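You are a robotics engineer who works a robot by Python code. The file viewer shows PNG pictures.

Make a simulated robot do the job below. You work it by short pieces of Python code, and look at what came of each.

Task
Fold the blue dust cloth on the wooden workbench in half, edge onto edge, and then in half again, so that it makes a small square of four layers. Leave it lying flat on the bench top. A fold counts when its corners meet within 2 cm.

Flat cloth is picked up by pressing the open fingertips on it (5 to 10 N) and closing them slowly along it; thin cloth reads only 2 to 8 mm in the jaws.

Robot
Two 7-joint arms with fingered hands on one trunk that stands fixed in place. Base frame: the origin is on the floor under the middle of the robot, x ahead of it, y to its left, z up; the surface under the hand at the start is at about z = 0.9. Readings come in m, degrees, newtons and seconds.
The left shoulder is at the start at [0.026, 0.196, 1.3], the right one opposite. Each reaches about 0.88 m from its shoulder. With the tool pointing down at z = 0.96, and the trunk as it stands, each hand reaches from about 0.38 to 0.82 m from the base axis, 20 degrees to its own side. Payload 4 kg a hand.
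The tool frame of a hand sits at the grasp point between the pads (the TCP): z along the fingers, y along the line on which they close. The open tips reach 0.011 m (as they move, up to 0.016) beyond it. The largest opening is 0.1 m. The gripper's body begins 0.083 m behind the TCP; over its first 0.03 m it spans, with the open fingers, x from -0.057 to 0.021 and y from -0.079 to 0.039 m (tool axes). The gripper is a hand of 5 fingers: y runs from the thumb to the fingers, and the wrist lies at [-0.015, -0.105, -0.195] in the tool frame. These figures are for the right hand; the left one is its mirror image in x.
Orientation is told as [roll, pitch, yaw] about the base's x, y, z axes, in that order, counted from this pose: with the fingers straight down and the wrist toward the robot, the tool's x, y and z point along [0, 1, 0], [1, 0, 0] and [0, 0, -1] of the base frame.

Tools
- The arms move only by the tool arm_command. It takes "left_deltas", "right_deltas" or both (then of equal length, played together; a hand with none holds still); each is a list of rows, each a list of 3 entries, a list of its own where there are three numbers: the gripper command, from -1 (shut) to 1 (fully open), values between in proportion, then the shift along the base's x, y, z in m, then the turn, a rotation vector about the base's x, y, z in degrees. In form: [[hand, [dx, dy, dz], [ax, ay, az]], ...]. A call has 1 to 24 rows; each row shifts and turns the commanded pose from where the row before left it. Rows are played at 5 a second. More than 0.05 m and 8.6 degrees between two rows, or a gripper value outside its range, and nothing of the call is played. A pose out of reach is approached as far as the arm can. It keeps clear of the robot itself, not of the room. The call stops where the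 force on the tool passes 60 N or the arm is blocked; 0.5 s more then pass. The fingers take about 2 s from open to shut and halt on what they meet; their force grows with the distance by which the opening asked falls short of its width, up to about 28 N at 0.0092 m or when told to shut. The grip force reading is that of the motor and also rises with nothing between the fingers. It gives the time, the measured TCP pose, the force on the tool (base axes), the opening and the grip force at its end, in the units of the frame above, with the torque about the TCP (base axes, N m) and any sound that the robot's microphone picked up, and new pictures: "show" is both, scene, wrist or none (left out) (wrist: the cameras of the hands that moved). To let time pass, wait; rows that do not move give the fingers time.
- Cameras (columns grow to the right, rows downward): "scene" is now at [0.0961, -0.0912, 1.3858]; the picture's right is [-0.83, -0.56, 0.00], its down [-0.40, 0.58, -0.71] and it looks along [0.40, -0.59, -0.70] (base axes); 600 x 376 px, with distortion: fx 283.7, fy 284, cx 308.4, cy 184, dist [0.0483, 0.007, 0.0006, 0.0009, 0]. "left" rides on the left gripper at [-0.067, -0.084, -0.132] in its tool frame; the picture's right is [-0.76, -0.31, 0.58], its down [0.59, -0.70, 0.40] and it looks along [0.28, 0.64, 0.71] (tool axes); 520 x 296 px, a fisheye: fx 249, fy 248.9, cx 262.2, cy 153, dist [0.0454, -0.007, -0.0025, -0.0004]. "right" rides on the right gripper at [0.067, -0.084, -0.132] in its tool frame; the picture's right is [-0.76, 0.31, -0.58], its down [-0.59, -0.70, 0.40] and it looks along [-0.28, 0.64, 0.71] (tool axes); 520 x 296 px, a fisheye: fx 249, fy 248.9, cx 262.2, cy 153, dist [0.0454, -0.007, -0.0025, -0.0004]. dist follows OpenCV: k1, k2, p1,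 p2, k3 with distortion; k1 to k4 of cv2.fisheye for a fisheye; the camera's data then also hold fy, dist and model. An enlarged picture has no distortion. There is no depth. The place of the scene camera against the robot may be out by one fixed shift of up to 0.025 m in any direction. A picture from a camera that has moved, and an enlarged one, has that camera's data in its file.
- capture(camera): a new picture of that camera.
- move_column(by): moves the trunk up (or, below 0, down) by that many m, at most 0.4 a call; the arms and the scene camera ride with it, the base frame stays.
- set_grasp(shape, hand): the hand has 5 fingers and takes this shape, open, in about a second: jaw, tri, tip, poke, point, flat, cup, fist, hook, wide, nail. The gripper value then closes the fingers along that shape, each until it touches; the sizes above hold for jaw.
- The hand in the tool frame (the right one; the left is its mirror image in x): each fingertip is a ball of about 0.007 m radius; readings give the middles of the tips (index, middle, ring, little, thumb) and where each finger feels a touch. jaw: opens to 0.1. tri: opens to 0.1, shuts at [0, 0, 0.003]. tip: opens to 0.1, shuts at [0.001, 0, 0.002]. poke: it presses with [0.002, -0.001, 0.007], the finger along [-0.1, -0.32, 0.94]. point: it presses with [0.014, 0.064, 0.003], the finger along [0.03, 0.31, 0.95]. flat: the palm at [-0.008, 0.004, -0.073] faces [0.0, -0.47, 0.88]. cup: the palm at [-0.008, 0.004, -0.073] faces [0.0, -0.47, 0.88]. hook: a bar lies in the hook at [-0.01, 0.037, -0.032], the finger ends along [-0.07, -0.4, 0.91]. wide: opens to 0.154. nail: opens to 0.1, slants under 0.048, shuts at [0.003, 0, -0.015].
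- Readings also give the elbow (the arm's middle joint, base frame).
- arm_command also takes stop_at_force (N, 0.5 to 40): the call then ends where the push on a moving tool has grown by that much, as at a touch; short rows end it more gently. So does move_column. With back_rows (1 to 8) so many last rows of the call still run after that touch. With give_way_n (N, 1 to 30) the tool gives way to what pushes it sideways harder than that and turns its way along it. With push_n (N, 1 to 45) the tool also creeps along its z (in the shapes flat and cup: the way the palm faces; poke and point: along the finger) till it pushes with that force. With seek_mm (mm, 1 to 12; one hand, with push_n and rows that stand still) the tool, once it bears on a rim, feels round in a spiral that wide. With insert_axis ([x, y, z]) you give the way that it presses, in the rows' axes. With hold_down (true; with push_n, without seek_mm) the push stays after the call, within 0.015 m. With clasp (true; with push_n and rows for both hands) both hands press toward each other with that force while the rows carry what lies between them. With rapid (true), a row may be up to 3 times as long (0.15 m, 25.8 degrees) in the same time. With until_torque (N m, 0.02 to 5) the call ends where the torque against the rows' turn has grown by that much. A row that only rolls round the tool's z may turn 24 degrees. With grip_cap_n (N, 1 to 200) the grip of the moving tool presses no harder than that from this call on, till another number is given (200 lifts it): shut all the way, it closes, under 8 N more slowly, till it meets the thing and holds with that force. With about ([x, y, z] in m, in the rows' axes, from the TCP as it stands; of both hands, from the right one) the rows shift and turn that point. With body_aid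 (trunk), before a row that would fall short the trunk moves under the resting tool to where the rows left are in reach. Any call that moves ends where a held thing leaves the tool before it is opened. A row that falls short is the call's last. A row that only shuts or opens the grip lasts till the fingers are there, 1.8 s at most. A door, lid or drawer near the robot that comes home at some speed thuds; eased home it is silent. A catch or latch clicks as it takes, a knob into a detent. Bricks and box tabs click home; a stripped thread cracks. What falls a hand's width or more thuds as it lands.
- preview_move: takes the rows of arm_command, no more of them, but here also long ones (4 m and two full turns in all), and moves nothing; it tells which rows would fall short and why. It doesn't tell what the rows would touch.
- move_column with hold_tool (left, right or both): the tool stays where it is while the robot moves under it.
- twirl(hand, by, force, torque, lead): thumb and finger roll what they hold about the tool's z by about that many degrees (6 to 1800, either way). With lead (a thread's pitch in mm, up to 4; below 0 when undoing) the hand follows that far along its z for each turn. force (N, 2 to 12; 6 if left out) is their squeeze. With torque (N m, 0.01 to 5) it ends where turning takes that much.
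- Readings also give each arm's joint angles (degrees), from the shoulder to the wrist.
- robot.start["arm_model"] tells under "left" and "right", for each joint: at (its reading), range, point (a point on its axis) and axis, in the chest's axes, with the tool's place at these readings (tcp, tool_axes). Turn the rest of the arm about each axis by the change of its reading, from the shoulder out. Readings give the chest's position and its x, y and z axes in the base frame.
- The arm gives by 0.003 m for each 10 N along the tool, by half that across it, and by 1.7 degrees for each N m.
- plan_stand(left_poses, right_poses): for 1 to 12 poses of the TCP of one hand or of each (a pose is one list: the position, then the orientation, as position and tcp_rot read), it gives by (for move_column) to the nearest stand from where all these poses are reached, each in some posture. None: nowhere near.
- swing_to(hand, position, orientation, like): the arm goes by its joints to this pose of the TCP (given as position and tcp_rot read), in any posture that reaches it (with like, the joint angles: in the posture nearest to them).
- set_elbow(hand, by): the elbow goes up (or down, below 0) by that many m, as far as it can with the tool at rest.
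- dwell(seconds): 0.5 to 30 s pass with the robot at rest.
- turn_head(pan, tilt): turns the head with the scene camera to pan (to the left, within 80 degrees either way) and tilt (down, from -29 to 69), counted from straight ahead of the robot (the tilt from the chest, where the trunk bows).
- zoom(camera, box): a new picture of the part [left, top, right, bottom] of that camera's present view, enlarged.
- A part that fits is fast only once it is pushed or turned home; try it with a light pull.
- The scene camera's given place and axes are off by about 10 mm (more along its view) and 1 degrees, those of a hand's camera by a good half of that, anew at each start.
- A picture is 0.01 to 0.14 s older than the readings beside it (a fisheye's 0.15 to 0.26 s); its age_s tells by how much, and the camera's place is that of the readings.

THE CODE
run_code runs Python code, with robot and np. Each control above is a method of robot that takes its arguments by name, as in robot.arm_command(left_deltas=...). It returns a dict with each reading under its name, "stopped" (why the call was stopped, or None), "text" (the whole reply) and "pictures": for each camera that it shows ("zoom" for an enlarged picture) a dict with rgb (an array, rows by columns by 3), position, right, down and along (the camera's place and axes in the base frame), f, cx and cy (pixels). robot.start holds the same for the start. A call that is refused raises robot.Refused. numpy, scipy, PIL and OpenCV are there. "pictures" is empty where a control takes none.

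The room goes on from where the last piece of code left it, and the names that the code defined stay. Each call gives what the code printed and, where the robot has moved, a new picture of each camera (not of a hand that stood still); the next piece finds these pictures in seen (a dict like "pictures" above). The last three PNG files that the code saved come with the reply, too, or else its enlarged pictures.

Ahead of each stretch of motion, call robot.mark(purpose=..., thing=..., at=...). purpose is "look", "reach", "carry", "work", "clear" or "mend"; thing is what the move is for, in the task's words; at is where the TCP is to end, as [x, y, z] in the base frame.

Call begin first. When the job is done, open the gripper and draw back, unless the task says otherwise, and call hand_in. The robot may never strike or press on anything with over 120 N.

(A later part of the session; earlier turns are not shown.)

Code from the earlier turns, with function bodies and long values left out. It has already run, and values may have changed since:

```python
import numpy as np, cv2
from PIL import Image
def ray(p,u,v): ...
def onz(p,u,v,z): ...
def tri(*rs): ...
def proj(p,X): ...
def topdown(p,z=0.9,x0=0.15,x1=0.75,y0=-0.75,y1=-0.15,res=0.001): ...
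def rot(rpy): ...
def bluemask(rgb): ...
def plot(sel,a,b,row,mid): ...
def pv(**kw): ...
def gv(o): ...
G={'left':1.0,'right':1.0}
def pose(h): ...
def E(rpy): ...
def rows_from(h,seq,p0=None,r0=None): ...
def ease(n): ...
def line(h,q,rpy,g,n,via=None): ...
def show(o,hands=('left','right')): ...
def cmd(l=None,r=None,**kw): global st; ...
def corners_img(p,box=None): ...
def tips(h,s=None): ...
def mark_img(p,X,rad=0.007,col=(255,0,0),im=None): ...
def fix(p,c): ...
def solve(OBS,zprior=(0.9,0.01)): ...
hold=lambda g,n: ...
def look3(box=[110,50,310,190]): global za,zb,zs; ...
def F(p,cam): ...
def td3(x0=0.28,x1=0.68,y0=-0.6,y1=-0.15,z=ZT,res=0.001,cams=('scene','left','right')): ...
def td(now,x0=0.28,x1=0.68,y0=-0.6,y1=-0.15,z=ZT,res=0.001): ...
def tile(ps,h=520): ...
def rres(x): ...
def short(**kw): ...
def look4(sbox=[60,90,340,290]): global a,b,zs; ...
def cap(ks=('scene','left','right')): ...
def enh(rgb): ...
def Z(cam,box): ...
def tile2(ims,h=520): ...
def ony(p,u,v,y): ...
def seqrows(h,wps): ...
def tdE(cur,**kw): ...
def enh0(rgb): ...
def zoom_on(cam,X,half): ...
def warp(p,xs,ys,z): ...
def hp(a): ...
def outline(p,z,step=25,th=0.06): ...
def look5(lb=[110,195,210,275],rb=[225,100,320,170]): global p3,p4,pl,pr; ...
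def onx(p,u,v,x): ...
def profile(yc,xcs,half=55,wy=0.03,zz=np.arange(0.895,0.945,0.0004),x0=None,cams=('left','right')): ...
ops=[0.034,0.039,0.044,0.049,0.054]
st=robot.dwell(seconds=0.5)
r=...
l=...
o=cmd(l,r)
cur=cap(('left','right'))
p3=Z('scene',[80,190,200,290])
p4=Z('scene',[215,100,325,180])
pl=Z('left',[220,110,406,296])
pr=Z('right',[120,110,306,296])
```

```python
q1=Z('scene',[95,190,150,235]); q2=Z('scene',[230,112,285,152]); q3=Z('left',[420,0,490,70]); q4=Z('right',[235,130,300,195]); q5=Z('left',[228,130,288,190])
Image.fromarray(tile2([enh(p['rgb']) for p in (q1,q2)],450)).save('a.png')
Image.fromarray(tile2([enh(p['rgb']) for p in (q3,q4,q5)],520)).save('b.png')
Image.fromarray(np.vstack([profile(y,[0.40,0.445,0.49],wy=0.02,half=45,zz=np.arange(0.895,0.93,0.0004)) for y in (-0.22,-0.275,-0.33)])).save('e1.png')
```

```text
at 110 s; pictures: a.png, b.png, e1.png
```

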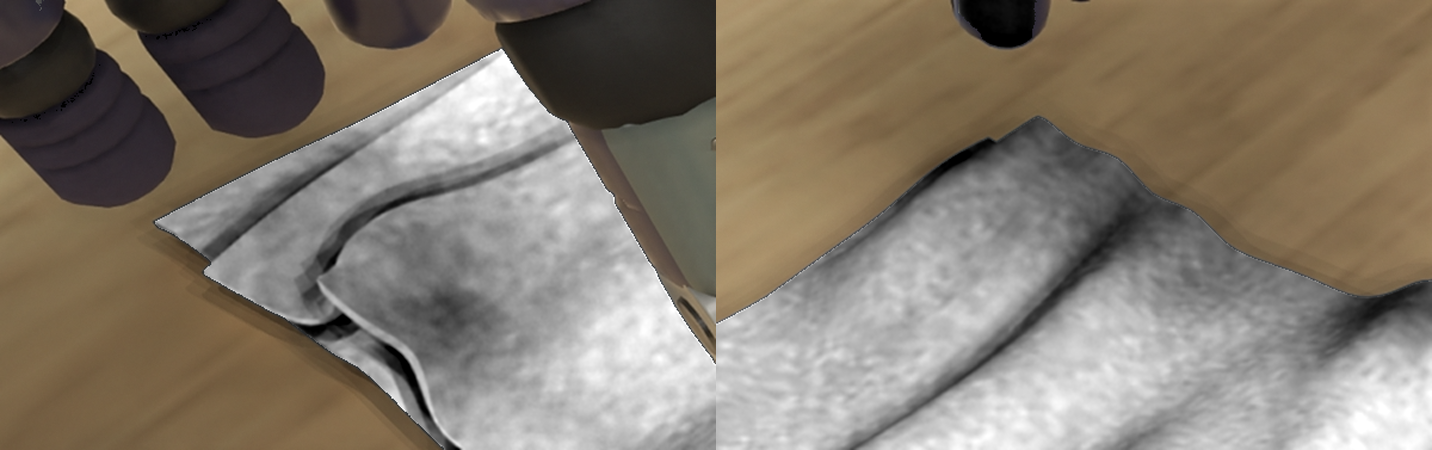

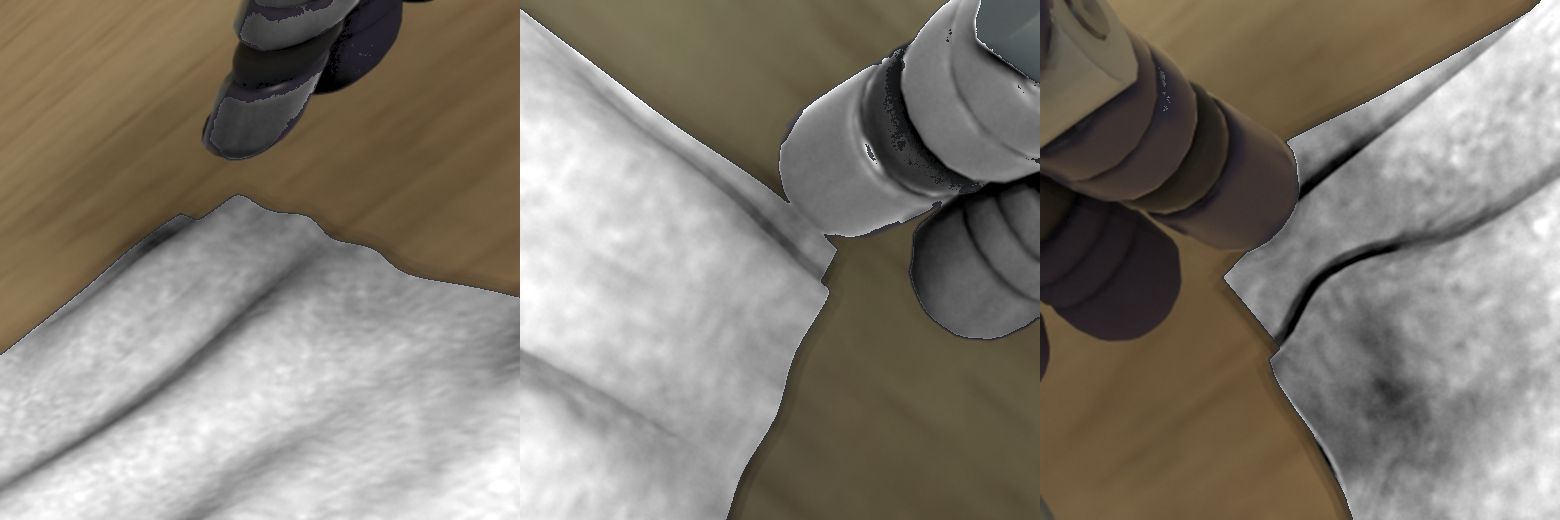

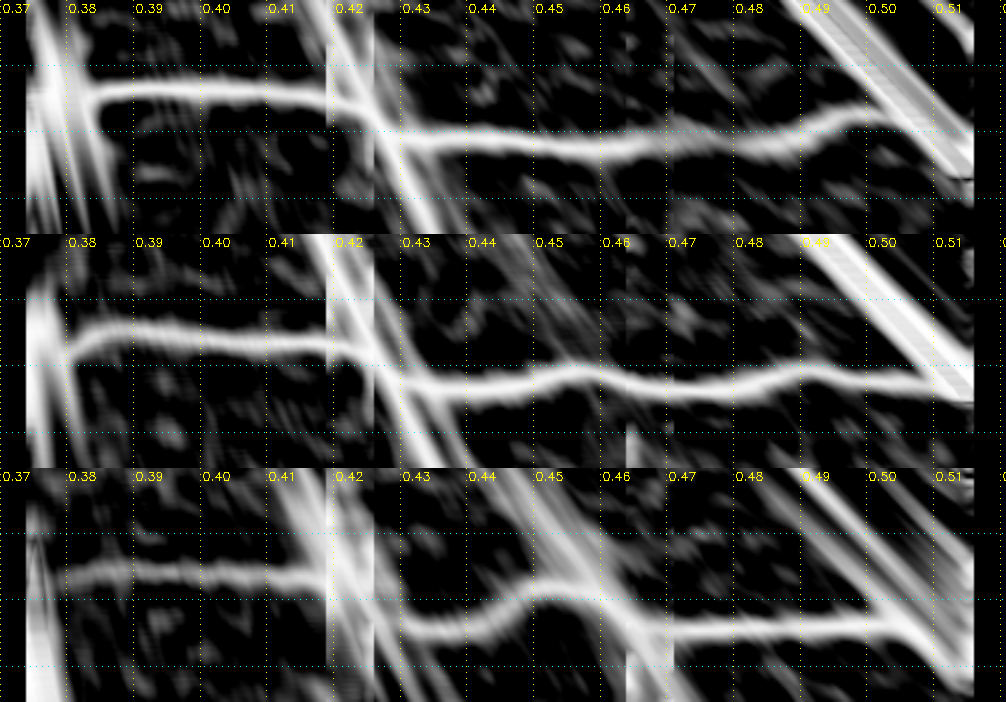

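```python
k=377/450
Du=tri(ray(q1,205*k,272*k),ray(q5,1224-1040,277)); print('upper left',Du,onz(q1,205*k,272*k,0.908))
print('lower left',onz(q1,155*k,222*k,0.903))
print('upper right',tri(ray(q2,(1038-716)*k,116*k),ray(q3,240,195),ray(q4,829-520,290)))
print('lower right',tri(ray(q2,(990-716)*k,139*k),ray(q3,181,214),ray(q4,837-520,250)),onz(q4,837-520,250,0.903))
print('crease L',onz(p3,446*k,323*k,0.904),'crease R',tri(ray(p4,(1270-716)*k,267*k),ray(pr,826-520,457)))
```

```text
upper left (array([ 0.505 , -0.1362,  0.9089]), [1.2327119229414133e-05, 1.2327119229433615e-05]) [ 0.5061 -0.1363  0.908 ]
lower left [ 0.5266 -0.1381  0.903 ]
upper right (array([ 0.4858, -0.4093,  0.9185]), [0.0002648025654765671, 0.0003680637283303428, 0.0004298986431660195])
lower right (array([ 0.5067, -0.4167,  0.9025]), [0.0003005295699202025, 0.0007034912245464347, 0.0007476787342410845]) [ 0.5052 -0.4162  0.903 ]
crease L [ 0.3913 -0.1348  0.904 ] crease R (array([ 0.3709, -0.4105,  0.9079]), [0.0004413376961904425, 0.0004413376961905588])
at 110 s; pictures: none, as the robot has not moved
```

```python
robot.mark(purpose='mend',thing='draw the upper corners of the blue dust cloth onto the lower ones',at=[0.438,-0.389,0.912])
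g=gv(0.074); G['left']=G['right']=g
l=line('left',[0.4545,-0.158,0.9155],[0,0.7,0],g,6,via=[0.462,-0.158,0.95])
r=line('right',[0.4385,-0.389,0.9155],[0,0.7,0],g,6,via=[0.443,-0.389,0.95])
o=cmd(l,r)
if not o['stopped']:
    o=cmd(hold(g,4),hold(g,4),push_n=7)
print(o['left_wrist_torque'],o['right_wrist_torque'],tips('left'),tips('right'))
p1=Z('left',[205,110,305,210]); p2=Z('right',[230,110,330,210])
Image.fromarray(tile2([enh(p['rgb']) for p in (p1,p2)])).save('a.png')
p3=Z('scene',[80,185,190,280]); p4=Z('scene',[215,100,315,175])
Image.fromarray(tile2([p['rgb'] for p in (p3,p4)],450)).save('b.png')
```

```text
t 112.2 stopped None
left [0.4555, -0.1608, 0.9126] [-0.1, 0.9, -0.1] F [0.3, -0.5, 0.1] gap 0.0733 grip 0.0 q [96.1, 0.7, -95.2, 103.3, 54.3, -93.0, 103.3] elb [0.3914, 0.1717, 1.1393]
right [0.4357, -0.3882, 0.9116] [0.1, 0.7, -0.3] F [0.1, -0.9, 4.1] gap 0.0745 grip 0.0 q [-4.2, 125.2, -19.9, 126.5, 56.3, -20.5, 70.2] elb [0.108, -0.4818, 1.3219]
t 113.5 stopped None
left [0.4558, -0.1597, 0.9122] [-0.1, 0.4, 0.0] F [-0.7, -0.3, 5.4] gap 0.0733 grip 0.0 q [96.0, 0.6, -95.5, 103.3, 53.7, -93.0, 103.5] elb [0.3927, 0.1691, 1.1376]
right [0.4358, -0.3877, 0.9113] [-0.1, 0.4, -0.2] F [0.0, 0.4, 7.4] gap 0.075 grip 0.0 q [-3.9, 124.4, -19.8, 126.6, 55.4, -21.2, 70.5] elb [0.107, -0.4849, 1.3169]
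[0.02, -0.23, -0.01] [-0.1, -0.31, 0.0] [[ 0.4984 -0.1661  0.9096]
 [ 0.4998 -0.1491  0.9082]
 [ 0.5007 -0.132   0.9105]
 [ 0.4999 -0.1169  0.928 ]
 [ 0.4112 -0.1598  0.9098]] [[ 0.4797 -0.3825  0.9082]
 [ 0.48   -0.3987  0.9074]
 [ 0.4797 -0.4166  0.9094]
 [ 0.479  -0.4305  0.9267]
 [ 0.3916 -0.387   0.9104]]
at 114 s; pictures: scene, right, left, a.png, b.png
```

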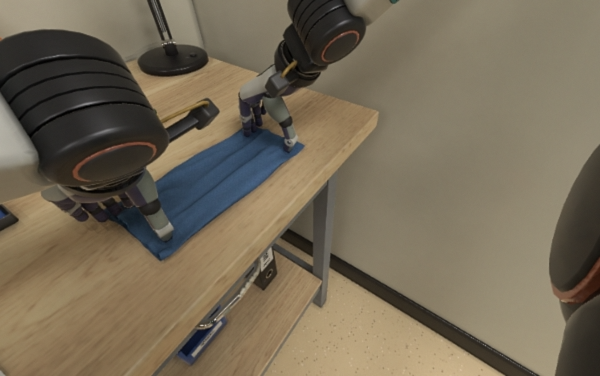

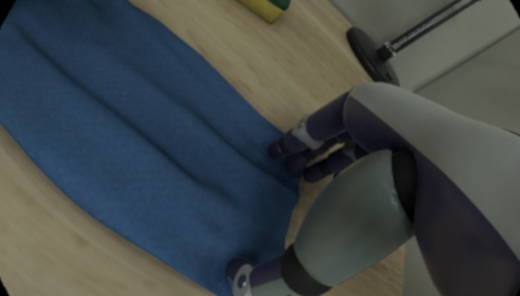

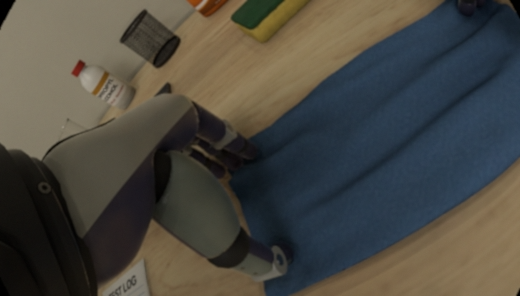

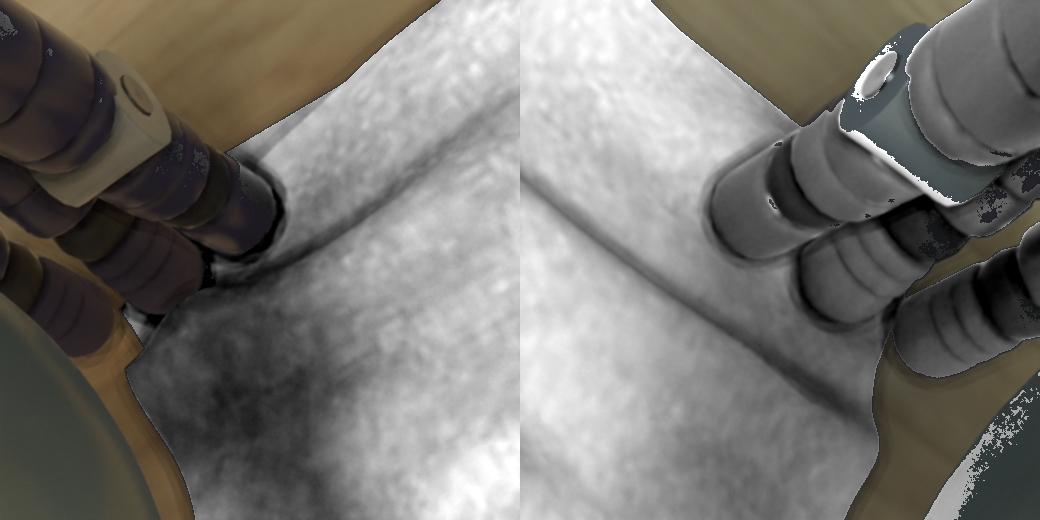

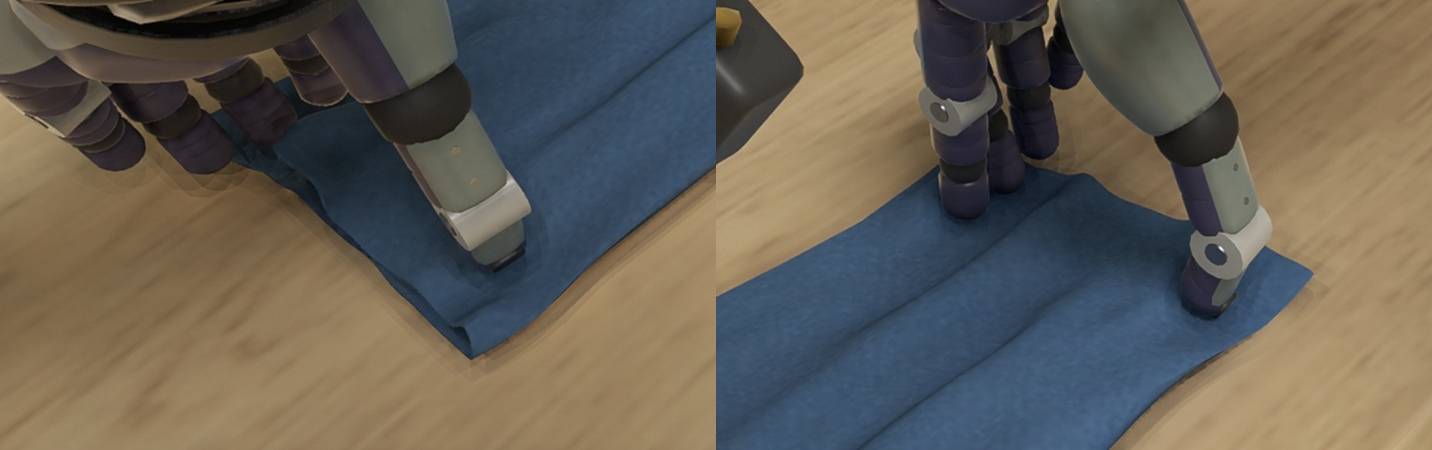

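```python
o=cmd([[g,[0,0,0],[0,-0.7,0]]]+hold(g,2),[[g,[0,0,0],[0,-0.9,0]]]+hold(g,2),push_n=7)
print(o['left_wrist_torque'],o['right_wrist_torque'])
def share(o,h): return -o[h+'_wrist_torque'][1]/max(o[h+'_contact_force'][2],1)
print(share(o,'left'),share(o,'right'))
if max(share(o,'left'),share(o,'right'))<0.015:
    ops=[0.081,0.088,0.094,0.1,0.1]; dx=[0.0035,0.0035,0.003,0.003,0]
    l=[[gv(a),[d,0,0],[0,0,0]] for a,d in zip(ops,dx)]
    o=cmd(l,[list(x) for x in l],push_n=7)
    print(o['left_wrist_torque'],o['right_wrist_torque'],tips('left'),tips('right'))
    p1=Z('left',[205,100,305,200]); p2=Z('right',[230,100,330,200])
    Image.fromarray(tile2([enh(p['rgb']) for p in (p1,p2)])).save('a.png')
    p3=Z('scene',[70,185,190,280]); p4=Z('scene',[215,100,315,175])
    Image.fromarray(tile2([p['rgb'] for p in (p3,p4)],450)).save('b.png')
```

```text
t 114.6 stopped None
left [0.4547, -0.1593, 0.9113] [0.0, 0.1, -0.1] F [0.3, -0.3, 7.1] gap 0.0743 grip 0.1 q [96.1, 0.5, -95.7, 103.5, 53.4, -93.2, 103.6] elb [0.3906, 0.1666, 1.1393]
right [0.4363, -0.3885, 0.9134] [0.0, 0.1, -0.2] F [1.4, 0.7, 6.3] gap 0.0737 grip 0.0 q [-3.2, 123.8, -20.2, 126.8, 54.8, -21.6, 70.7] elb [0.103, -0.4863, 1.3158]
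[0.03, -0.06, 0.03] [0.0, 0.17, -0.01]
0.008450704225352114 -0.026984126984126985
t 116.1 stopped None
left [0.4689, -0.1591, 0.91] [0.2, 0.3, 0.0] F [0.9, 0.2, 4.6] gap 0.0999 grip 0.1 q [95.8, 0.7, -95.6, 101.3, 53.2, -91.9, 101.8] elb [0.3893, 0.1693, 1.1394]
right [0.4496, -0.3879, 0.9105] [0.0, -0.2, -0.3] F [-0.6, 0.1, 2.0] gap 0.0999 grip 0.1 q [-6.2, 123.1, -17.0, 124.9, 55.2, -21.9, 70.3] elb [0.1137, -0.4897, 1.311]
[-0.01, 0.03, 0.03] [-0.06, -0.19, -0.02] [[ 0.5242 -0.1651  0.9095]
 [ 0.5327 -0.148   0.907 ]
 [ 0.5265 -0.1314  0.91  ]
 [ 0.521  -0.1162  0.9298]
 [ 0.407  -0.1608  0.908 ]] [[ 0.506  -0.3821  0.9112]
 [ 0.5135 -0.3997  0.9078]
 [ 0.5068 -0.4153  0.9099]
 [ 0.502  -0.4319  0.9317]
 [ 0.389  -0.3871  0.9084]]
at 117 s; pictures: scene, right, left, a.png, b.png
```

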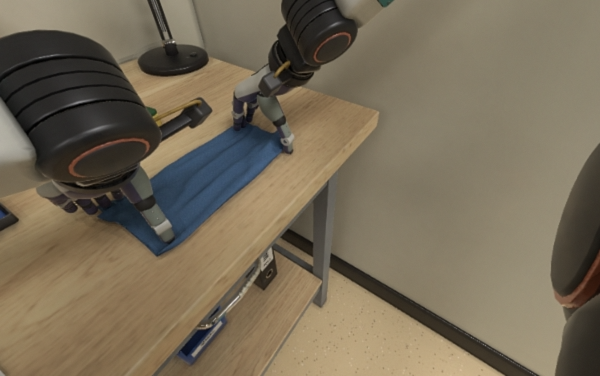

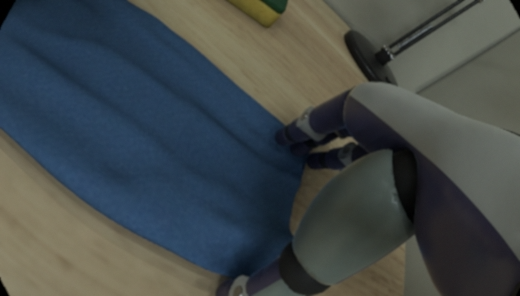

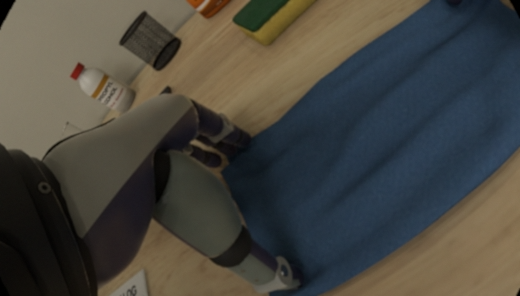

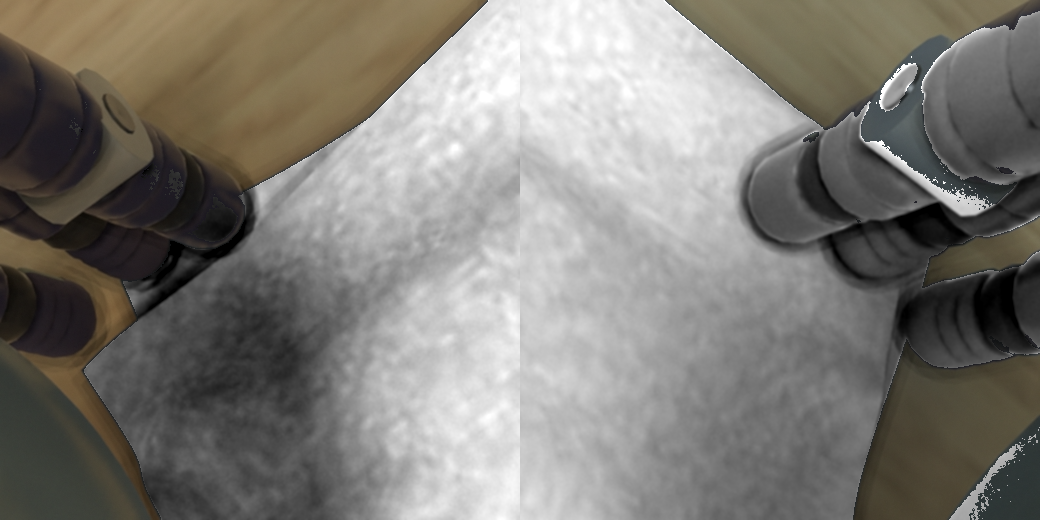

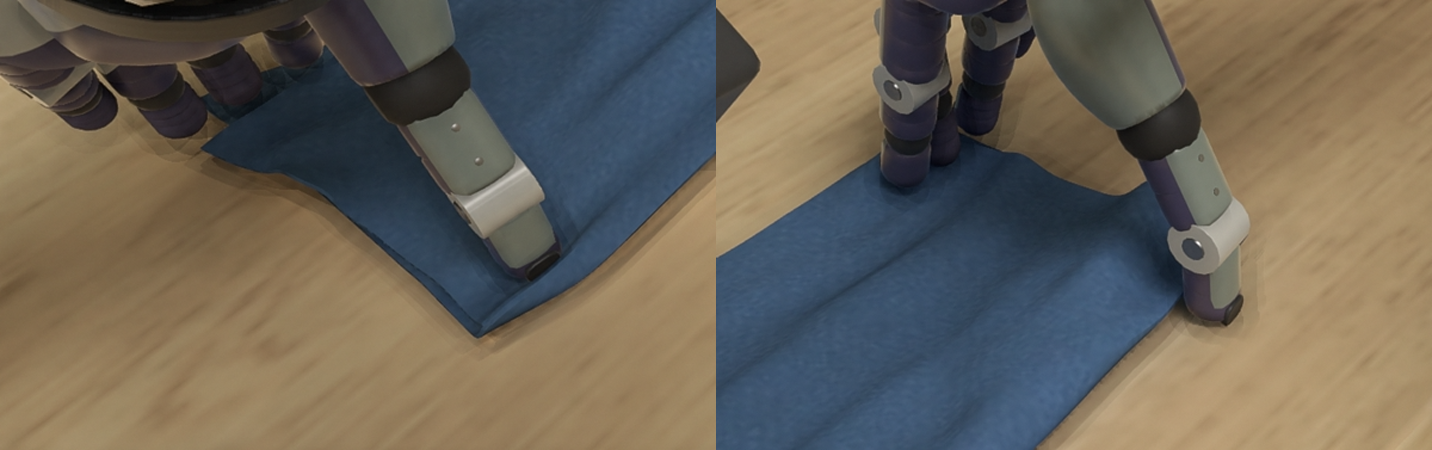

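```python
robot.mark(purpose='clear',thing='blue dust cloth',at=[0.45,-0.388,0.975])
l=[[1,[0,0,0.008],[0,0,0]],[1,[0,0,0.016],[0,0,0]],[1,[0,0,0.022],[0,0,0]],[1,[0,0,0.018],[0,0,0]]]
o=cmd(l,[list(x) for x in l])
cur=cap(('left','right'))
Image.fromarray(tdE(cur,x0=0.35,x1=0.57)).save('td.png')
def zat(cam,X,half): return zoom_on(cam,X,half)
q1=zat('scene',[0.525,-0.14,0.905],25); q2=zat('scene',[0.52,-0.41,0.905],22); q3=zat('left',[0.52,-0.41,0.905],35); q4=zat('right',[0.52,-0.41,0.905],35); q5=zat('left',[0.525,-0.14,0.905],35)
Image.fromarray(tile2([enh(p['rgb']) for p in (q1,q2)],450)).save('a.png')
Image.fromarray(tile2([enh(p['rgb']) for p in (q3,q4,q5)],520)).save('b.png')
```

```text
t 118.3 stopped None
left [0.4708, -0.1598, 0.9717] [0.3, 0.3, 0.0] F [0.6, -0.6, 0.1] gap 0.0999 grip 0.0 q [100.3, 1.1, -89.8, 101.1, 58.6, -95.6, 98.4] elb [0.3902, 0.1733, 1.1713]
right [0.4489, -0.3882, 0.9727] [0.1, 0.1, -0.3] F [0.3, -0.4, 0.6] gap 0.0995 grip 0.0 q [-2.7, 139.0, -20.9, 124.8, 78.9, -10.7, 57.3] elb [0.1107, -0.4296, 1.3857]
at 118 s; pictures: scene, right, left, td.png, a.png, b.png
```

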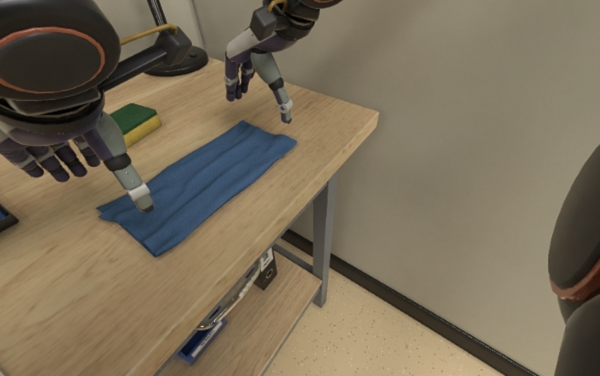

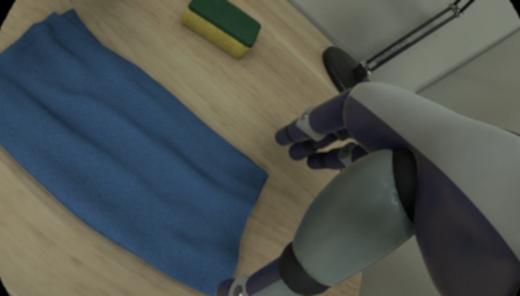

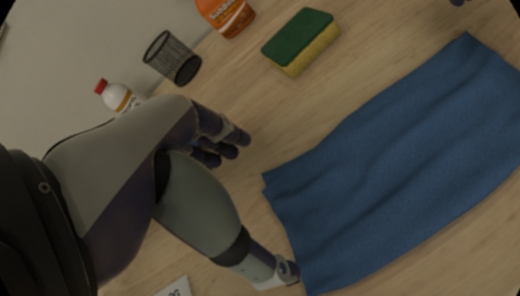

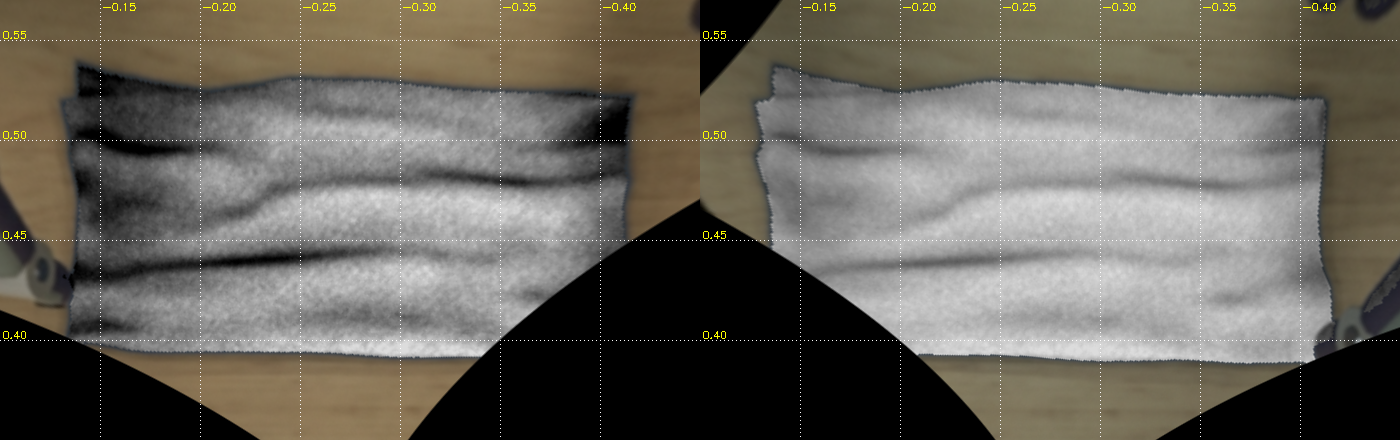

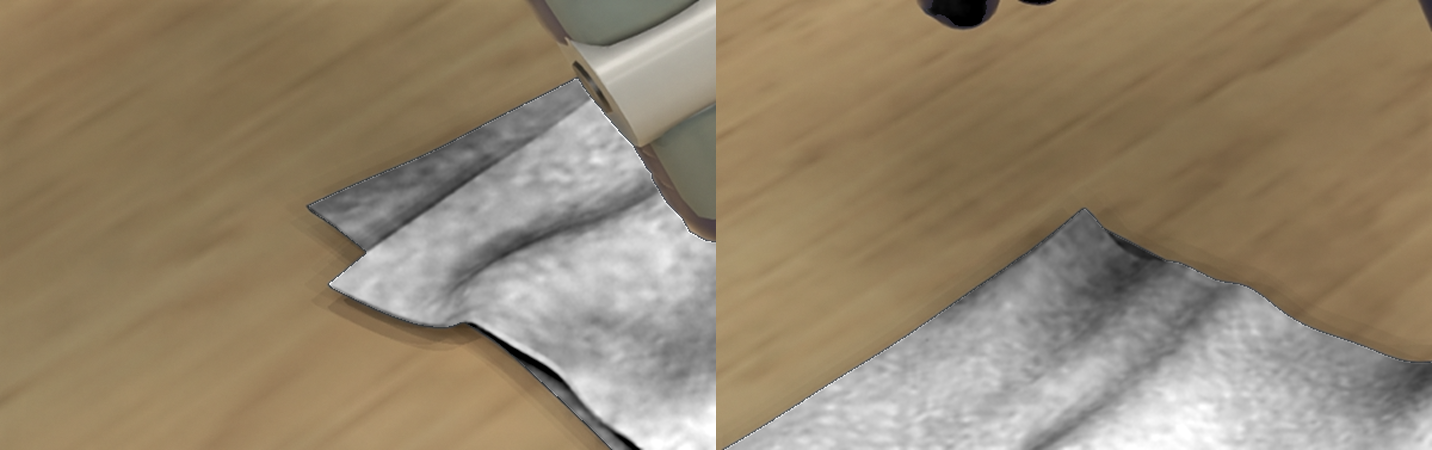

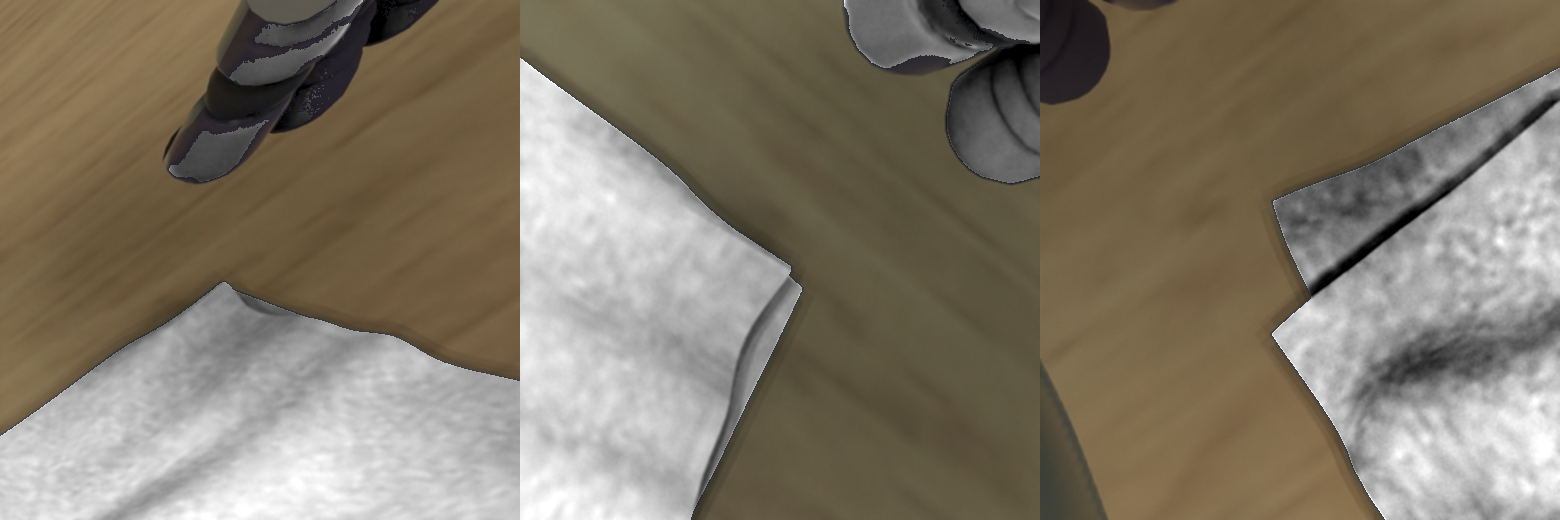

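```python
k=377/450
print('upper left',tri(ray(q1,329*k,285*k),ray(q5,1271-1040,333),ray(F(cur['right'],'right'),54,13)))
print('lower left',tri(ray(q1,306*k,206*k),ray(q5,1272-1040,201),ray(F(cur['right'],'right'),74,9)))
print('upper right',tri(ray(q2,(1085-716)*k,208*k),ray(q3,224,282),ray(q4,791-520,268)))
print('lower right',onz(q4,802-520,289,0.9025))
sF=F(seen['scene'],'scene')
print('crease',onz(sF,156,256,0.905),onz(sF,297,143,0.907))
```

```text
upper left (array([ 0.5171, -0.1312,  0.9052]), [0.0004274574898246428, 0.0005163520648041814, 0.0009204263913192853])
lower left (array([ 0.5392, -0.1381,  0.9025]), [0.0002946250513952106, 4.18816075637015e-05, 0.0002832986611980535])
upper right (array([ 0.5133, -0.4071,  0.914 ]), [0.0005910537679556684, 0.0007441924614201389, 0.0006714035134755163])
lower right [ 0.5198 -0.4151  0.9025]
crease [ 0.4013 -0.1362  0.905 ] [ 0.3898 -0.4119  0.907 ]
at 118 s; pictures: none, as the robot has not moved
```

```python
q1=Z('scene',[105,205,180,265]); q2=Z('left',[250,190,356,296]); q3=Z('right',[0,0,100,100])
Image.fromarray(enh(cv2.resize(q1['rgb'],None,fx=1.8,fy=1.8,interpolation=cv2.INTER_CUBIC))).save('a.png')
Image.fromarray(tile2([enh(p['rgb']) for p in (q2,q3)],520)).save('b.png')
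Image.fromarray(np.vstack([profile(y,[0.415,0.46,0.505],wy=0.014,half=45,zz=np.arange(0.895,0.93,0.0004)) for y in (-0.15,-0.18,-0.27)])).save('e1.png')
```

```text
at 118 s; pictures: a.png, b.png, e1.png
```

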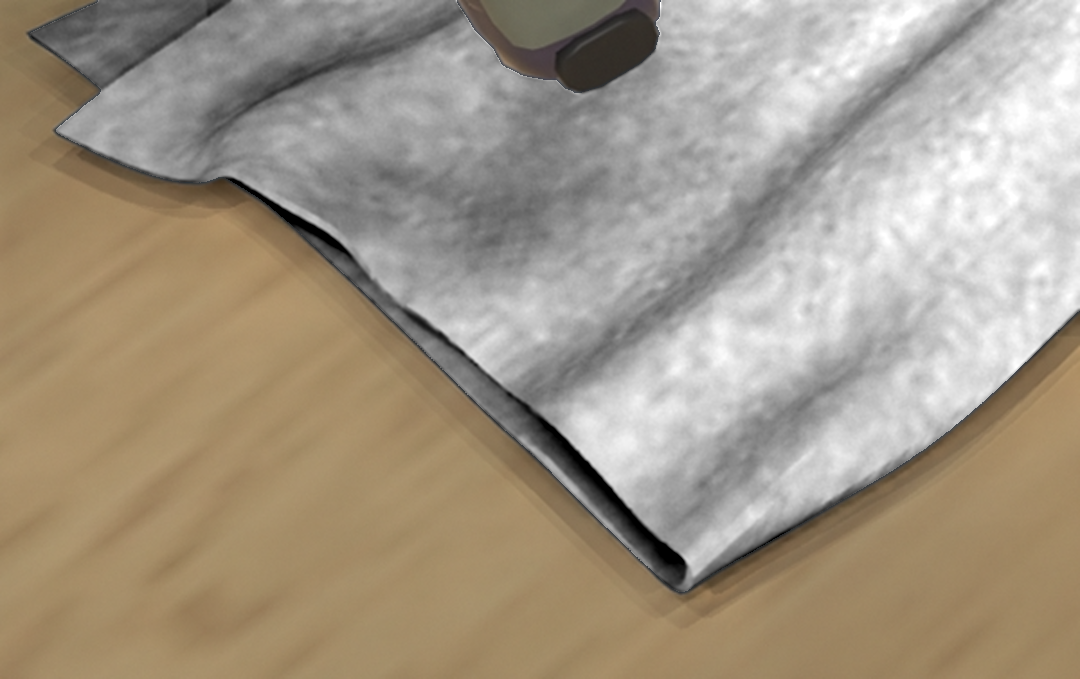

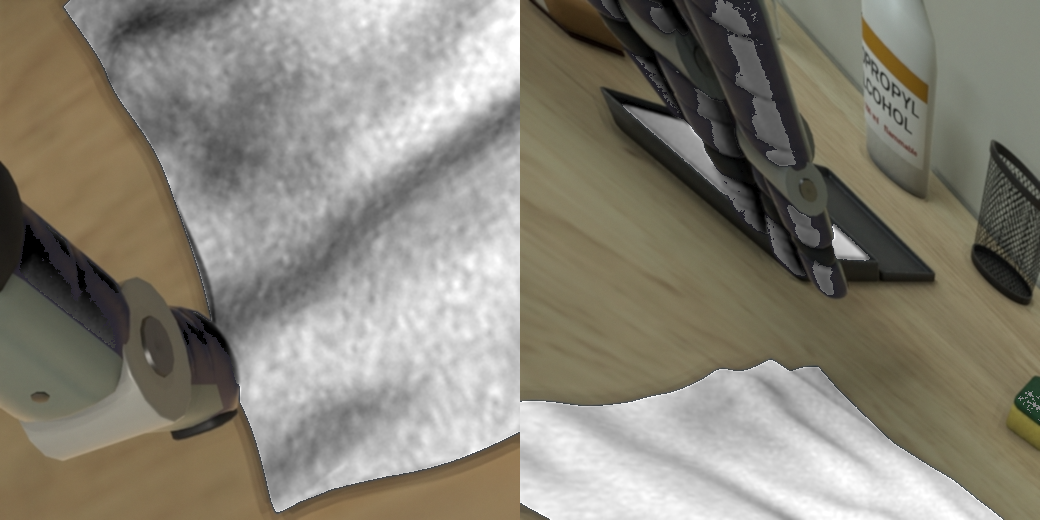

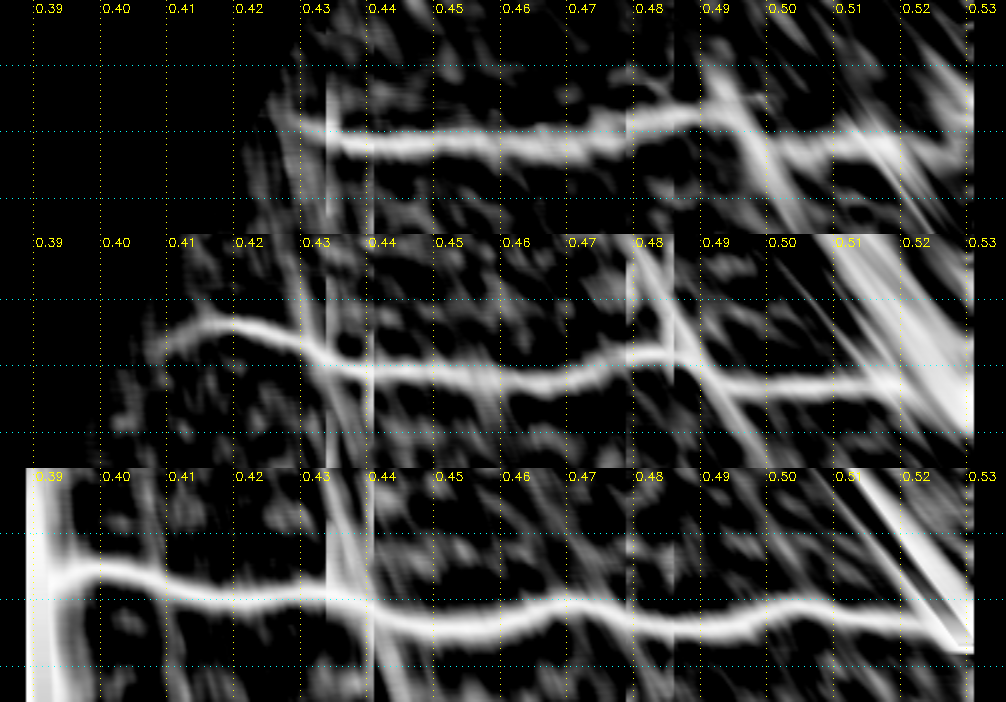

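```python
robot.mark(purpose='mend',thing='press the left end of the crease flat and draw the upper corner out',at=[0.452,-0.155,0.912])
g=gv(0.085)
l=line('left',[0.4505,-0.155,0.927],[0,0,0],g,5,via=[0.452,-0.156,0.958])
l+=[[g,[0,0,-0.005],[0,0,0]],[g,[0.0005,0,-0.004],[0,0,0]],[g,[0.0005,0,-0.003],[0,0,0]]]
o=cmd(l)
if not o['stopped']:
    o=cmd(hold(g,4),push_n=8)
print(o['left_wrist_torque'],share(o,'left'),tips('left'))
p1=Z('left',[205,100,305,200]); p3=Z('scene',[80,190,190,275])
Image.fromarray(tile2([enh(p['rgb']) for p in (p1,p3)])).save('a.png')
```

```text
t 120.2 stopped None
left [0.4491, -0.1545, 0.9147] [-0.3, -0.1, 0.2] F [0.5, 0.9, -0.1] gap 0.0794 grip 0.0 q [96.2, 1.5, -95.5, 105.9, 53.3, -94.0, 105.0] elb [0.3902, 0.1746, 1.1418]
t 121.3 stopped None
left [0.4494, -0.1559, 0.9121] [-0.4, -0.1, 0.0] F [0.0, -0.6, 8.1] gap 0.079 grip 0.1 q [95.8, 1.5, -95.6, 105.6, 52.9, -93.7, 104.9] elb [0.3927, 0.1769, 1.1404]
[0.04, 0.18, 0.02] -0.022222222222222223 [[ 0.4978 -0.1613  0.91  ]
 [ 0.4995 -0.1449  0.9084]
 [ 0.4998 -0.1273  0.9127]
 [ 0.4984 -0.1121  0.9297]
 [ 0.3986 -0.1558  0.9093]]
at 121 s; pictures: scene, left, a.png
```

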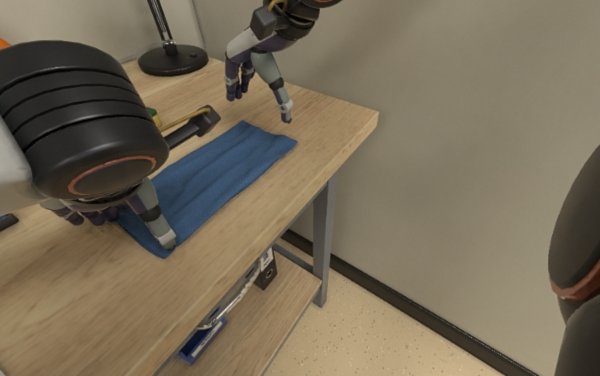

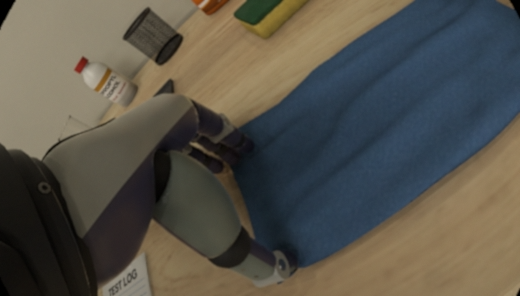

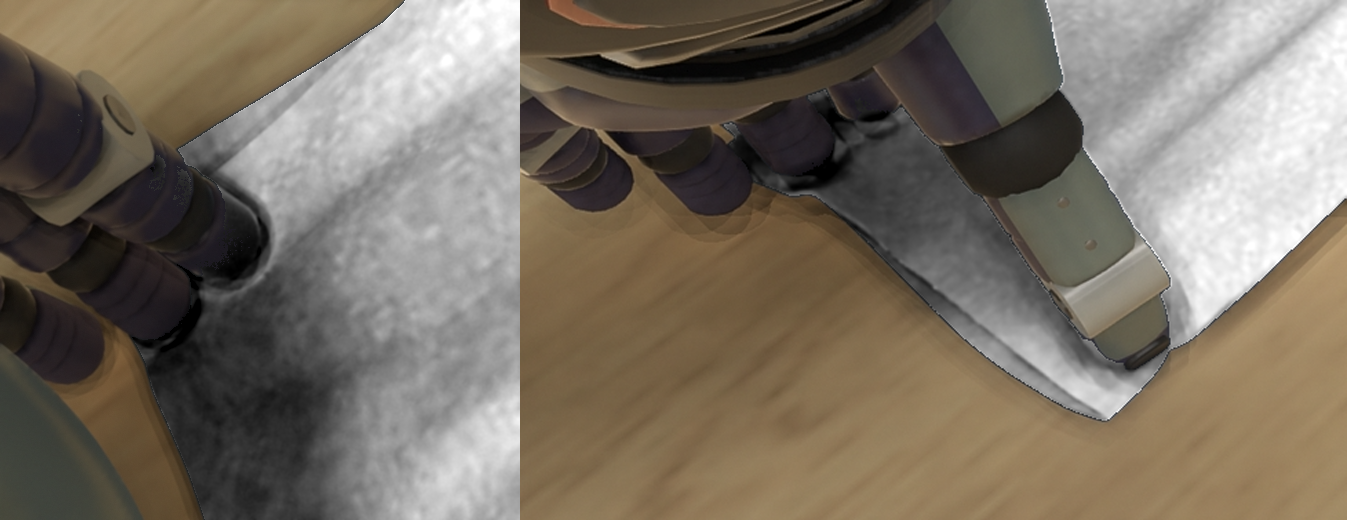

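```python
ops=[0.090,0.095,0.1,0.1]; dx=[0.003,0.003,0.003,0]
o=cmd([[gv(a),[d,0,0],[0,0,0]] for a,d in zip(ops,dx)],push_n=8)
print(o['left_wrist_torque'],share(o,'left'),tips('left'))
p1=Z('left',[205,100,305,200]); p3=Z('scene',[80,190,190,275])
Image.fromarray(tile2([enh(p['rgb']) for p in (p1,p3)])).save('a.png')
robot.mark(purpose='clear',thing='blue dust cloth',at=[0.458,-0.156,0.965])
o=cmd([[1,[0,0,0.008],[0,0,0]],[1,[0,0,0.02],[0,0,0]],[1,[0,0,0.025],[0,0,0]]])
cur=cap(('left','right'))
Image.fromarray(tdE(cur,x0=0.35,x1=0.57)).save('td.png')
q1=Z('scene',[85,195,180,270]); q5=zat('left',[0.525,-0.14,0.905],35)
Image.fromarray(tile2([enh(p['rgb']) for p in (q1,q5)],520)).save('b.png')
```

```text
t 124.7 stopped None
left [0.4577, -0.1553, 0.9127] [-0.3, 0.0, 0.0] F [0.6, 0.0, 4.1] gap 0.1001 grip 0.0 q [95.7, 1.7, -95.6, 104.3, 52.8, -92.9, 103.6] elb [0.3924, 0.1753, 1.1349]
[0.05, 0.05, 0.01] -0.012195121951219514 [[ 0.5145 -0.1616  0.9127]
 [ 0.5196 -0.1445  0.9087]
 [ 0.5154 -0.1275  0.9123]
 [ 0.5109 -0.112   0.9317]
 [ 0.3972 -0.1549  0.9104]]
t 125.9 stopped None
left [0.4567, -0.1541, 0.9627] [-0.3, -0.1, 0.0] F [0.3, -0.3, 0.6] gap 0.0978 grip 0.1 q [99.2, 2.0, -90.4, 104.9, 57.2, -96.5, 101.3] elb [0.3911, 0.1761, 1.1654]
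at 126 s; pictures: scene, left, a.png, td.png, b.png
```

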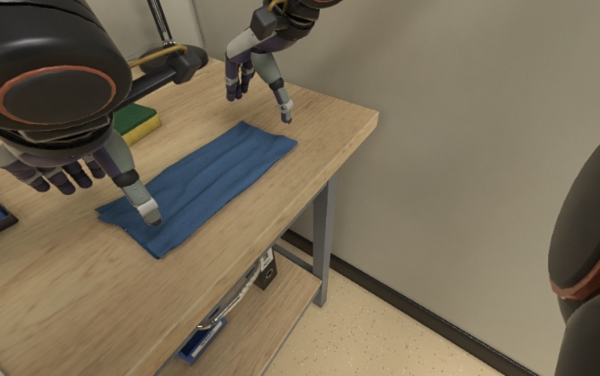

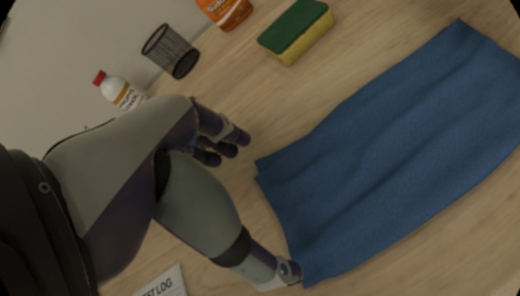

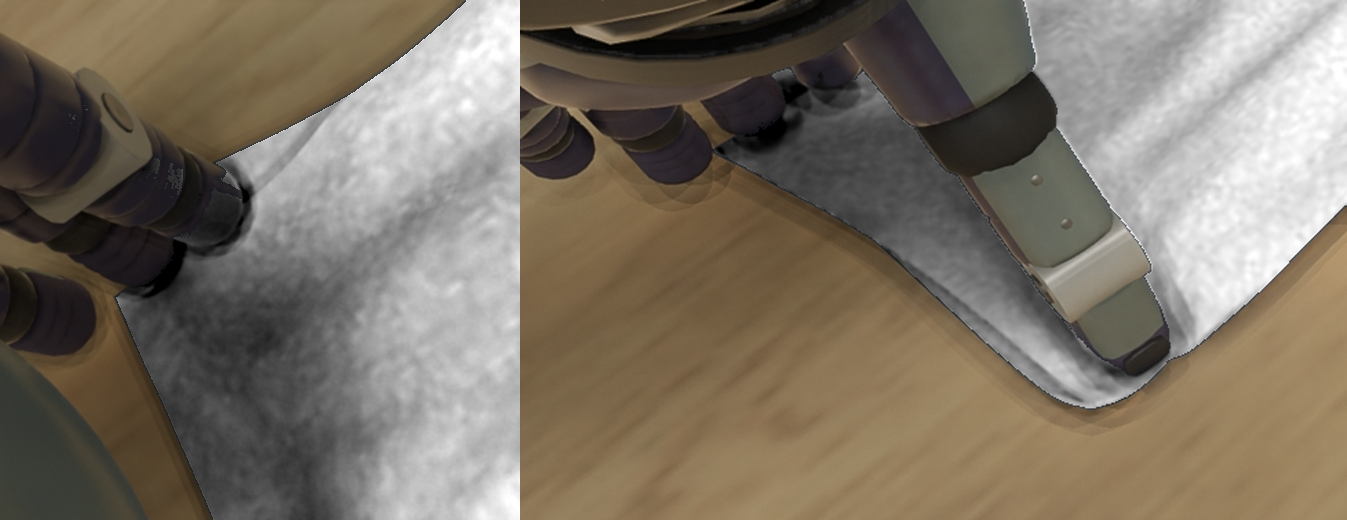

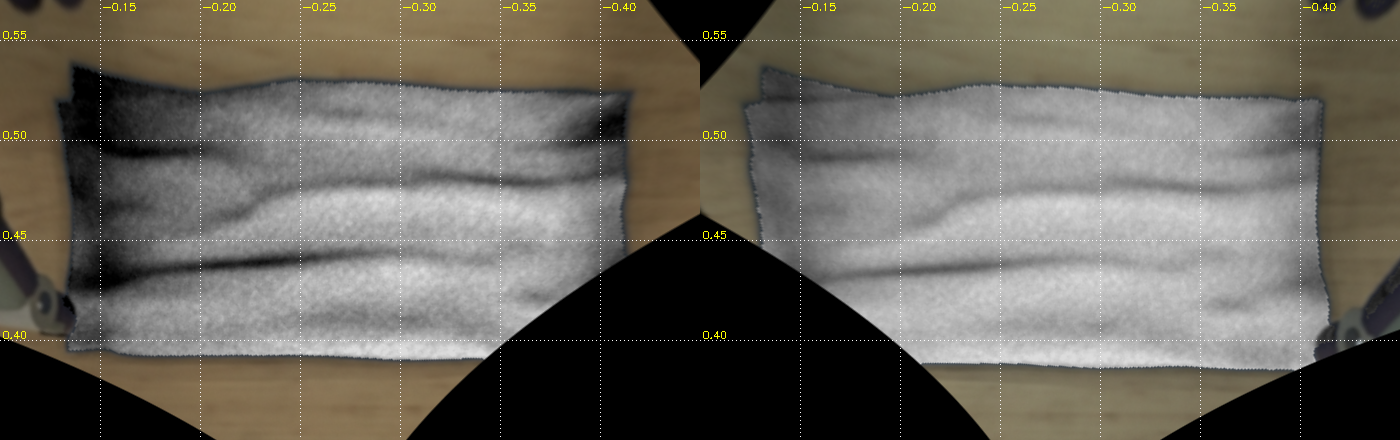

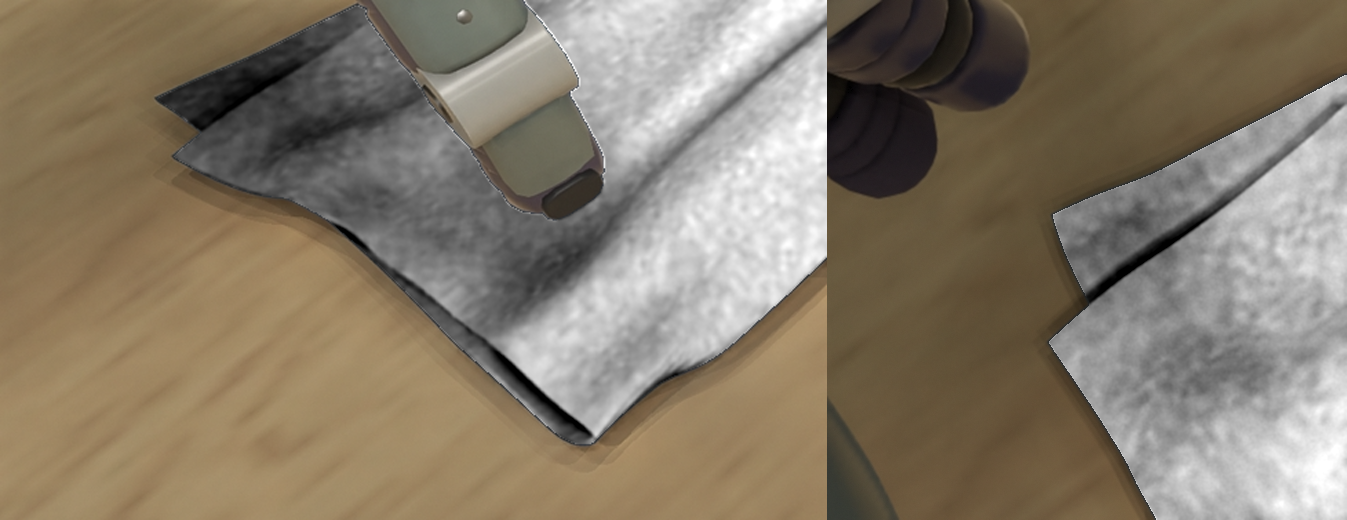

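```python
k=377/520
rF=F(cur['right'],'right')
print('upper left',tri(ray(q1,173*k,156*k),ray(q5,1049-827,342)))
print('lower left',tri(ray(q1,155*k,99*k),ray(q5,1052-827,214)),onz(q5,1052-827,214,0.9025))
print('lower edge',[onz(q5,u-827,v,0.9025) for u,v in [(1150,175),(1250,122),(1345,74),(1087,298)]])
print('upper edge',[onz(q5,u-827,v,0.9065) for u,v in [(1090,303),(1180,238),(1260,178),(1340,105)]])
print('upper side',[onz(q5,u-827,v,0.9065) for u,v in [(1085,395),(1125,460),(1155,518)]])
print('nose',onz(q1,596*k,440*k,0.907),onz(q1,596*k,440*k,0.903))
```

```text
upper left (array([ 0.5162, -0.1292,  0.906 ]), [0.00038487598906784674, 0.00038487598906767506])
lower left (array([ 0.5383, -0.1356,  0.9024]), [0.0004266939984719937, 0.00042669399847217496]) [ 0.5387 -0.1353  0.9025]
lower edge [array([ 0.5332, -0.1523,  0.9025]), array([ 0.5298, -0.1696,  0.9025]), array([ 0.5264, -0.185 ,  0.9025]), array([ 0.5217, -0.1355,  0.9025])]
upper edge [array([ 0.5175, -0.1374,  0.9065]), array([ 0.5173, -0.1539,  0.9065]), array([ 0.5174, -0.1682,  0.9065]), array([ 0.5194, -0.183 ,  0.9065])]
upper side [array([ 0.505 , -0.1314,  0.9065]), array([ 0.4925, -0.1335,  0.9065]), array([ 0.4825, -0.1345,  0.9065])]
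nose [ 0.3918 -0.1364  0.907 ] [ 0.3951 -0.137   0.903 ]
at 126 s; pictures: none, as the robot has not moved
```

```python
robot.mark(purpose='mend',thing='slide the upper left corner of the blue dust cloth onto the lower one',at=[0.519,-0.1525,0.912])
g=gv(0.016)
p0,r0=pose('left'); n=11
seq=[(gv(0.1-(0.084)*(i+1)/n),p0+(np.array([0.519,-0.1525,0.93])-p0)*t,E([0,-0.5*t,0])) for i,t in enumerate(ease(n))]
o=cmd(rows_from('left',seq)+hold(g,1))
print(tips('left'))
p1=Z('left',[215,140,305,230]); p3=Z('scene',[70,180,150,245])
T=tips('left'); G0=T.copy(); G0[:,2]=0.903
Image.fromarray(tile2([mark_img(p,G0[[0,1,4]],rad=0.002) for p in (p1,p3)])).save('a.png')
```

```text
t 128.8 stopped None
left [0.5213, -0.1542, 0.928] [0.0, -0.4, -0.1] F [0.1, -0.5, -0.1] gap 0.0192 grip 8.2 q [96.6, 2.0, -93.9, 93.5, 53.6, -87.7, 93.5] elb [0.3927, 0.1795, 1.1447]
[[ 0.5333 -0.1603  0.9252]
 [ 0.5377 -0.1426  0.9258]
 [ 0.5372 -0.1272  0.9282]
 [ 0.5383 -0.1108  0.9392]
 [ 0.5071 -0.1551  0.9261]]
at 129 s; pictures: scene, left, a.png
```

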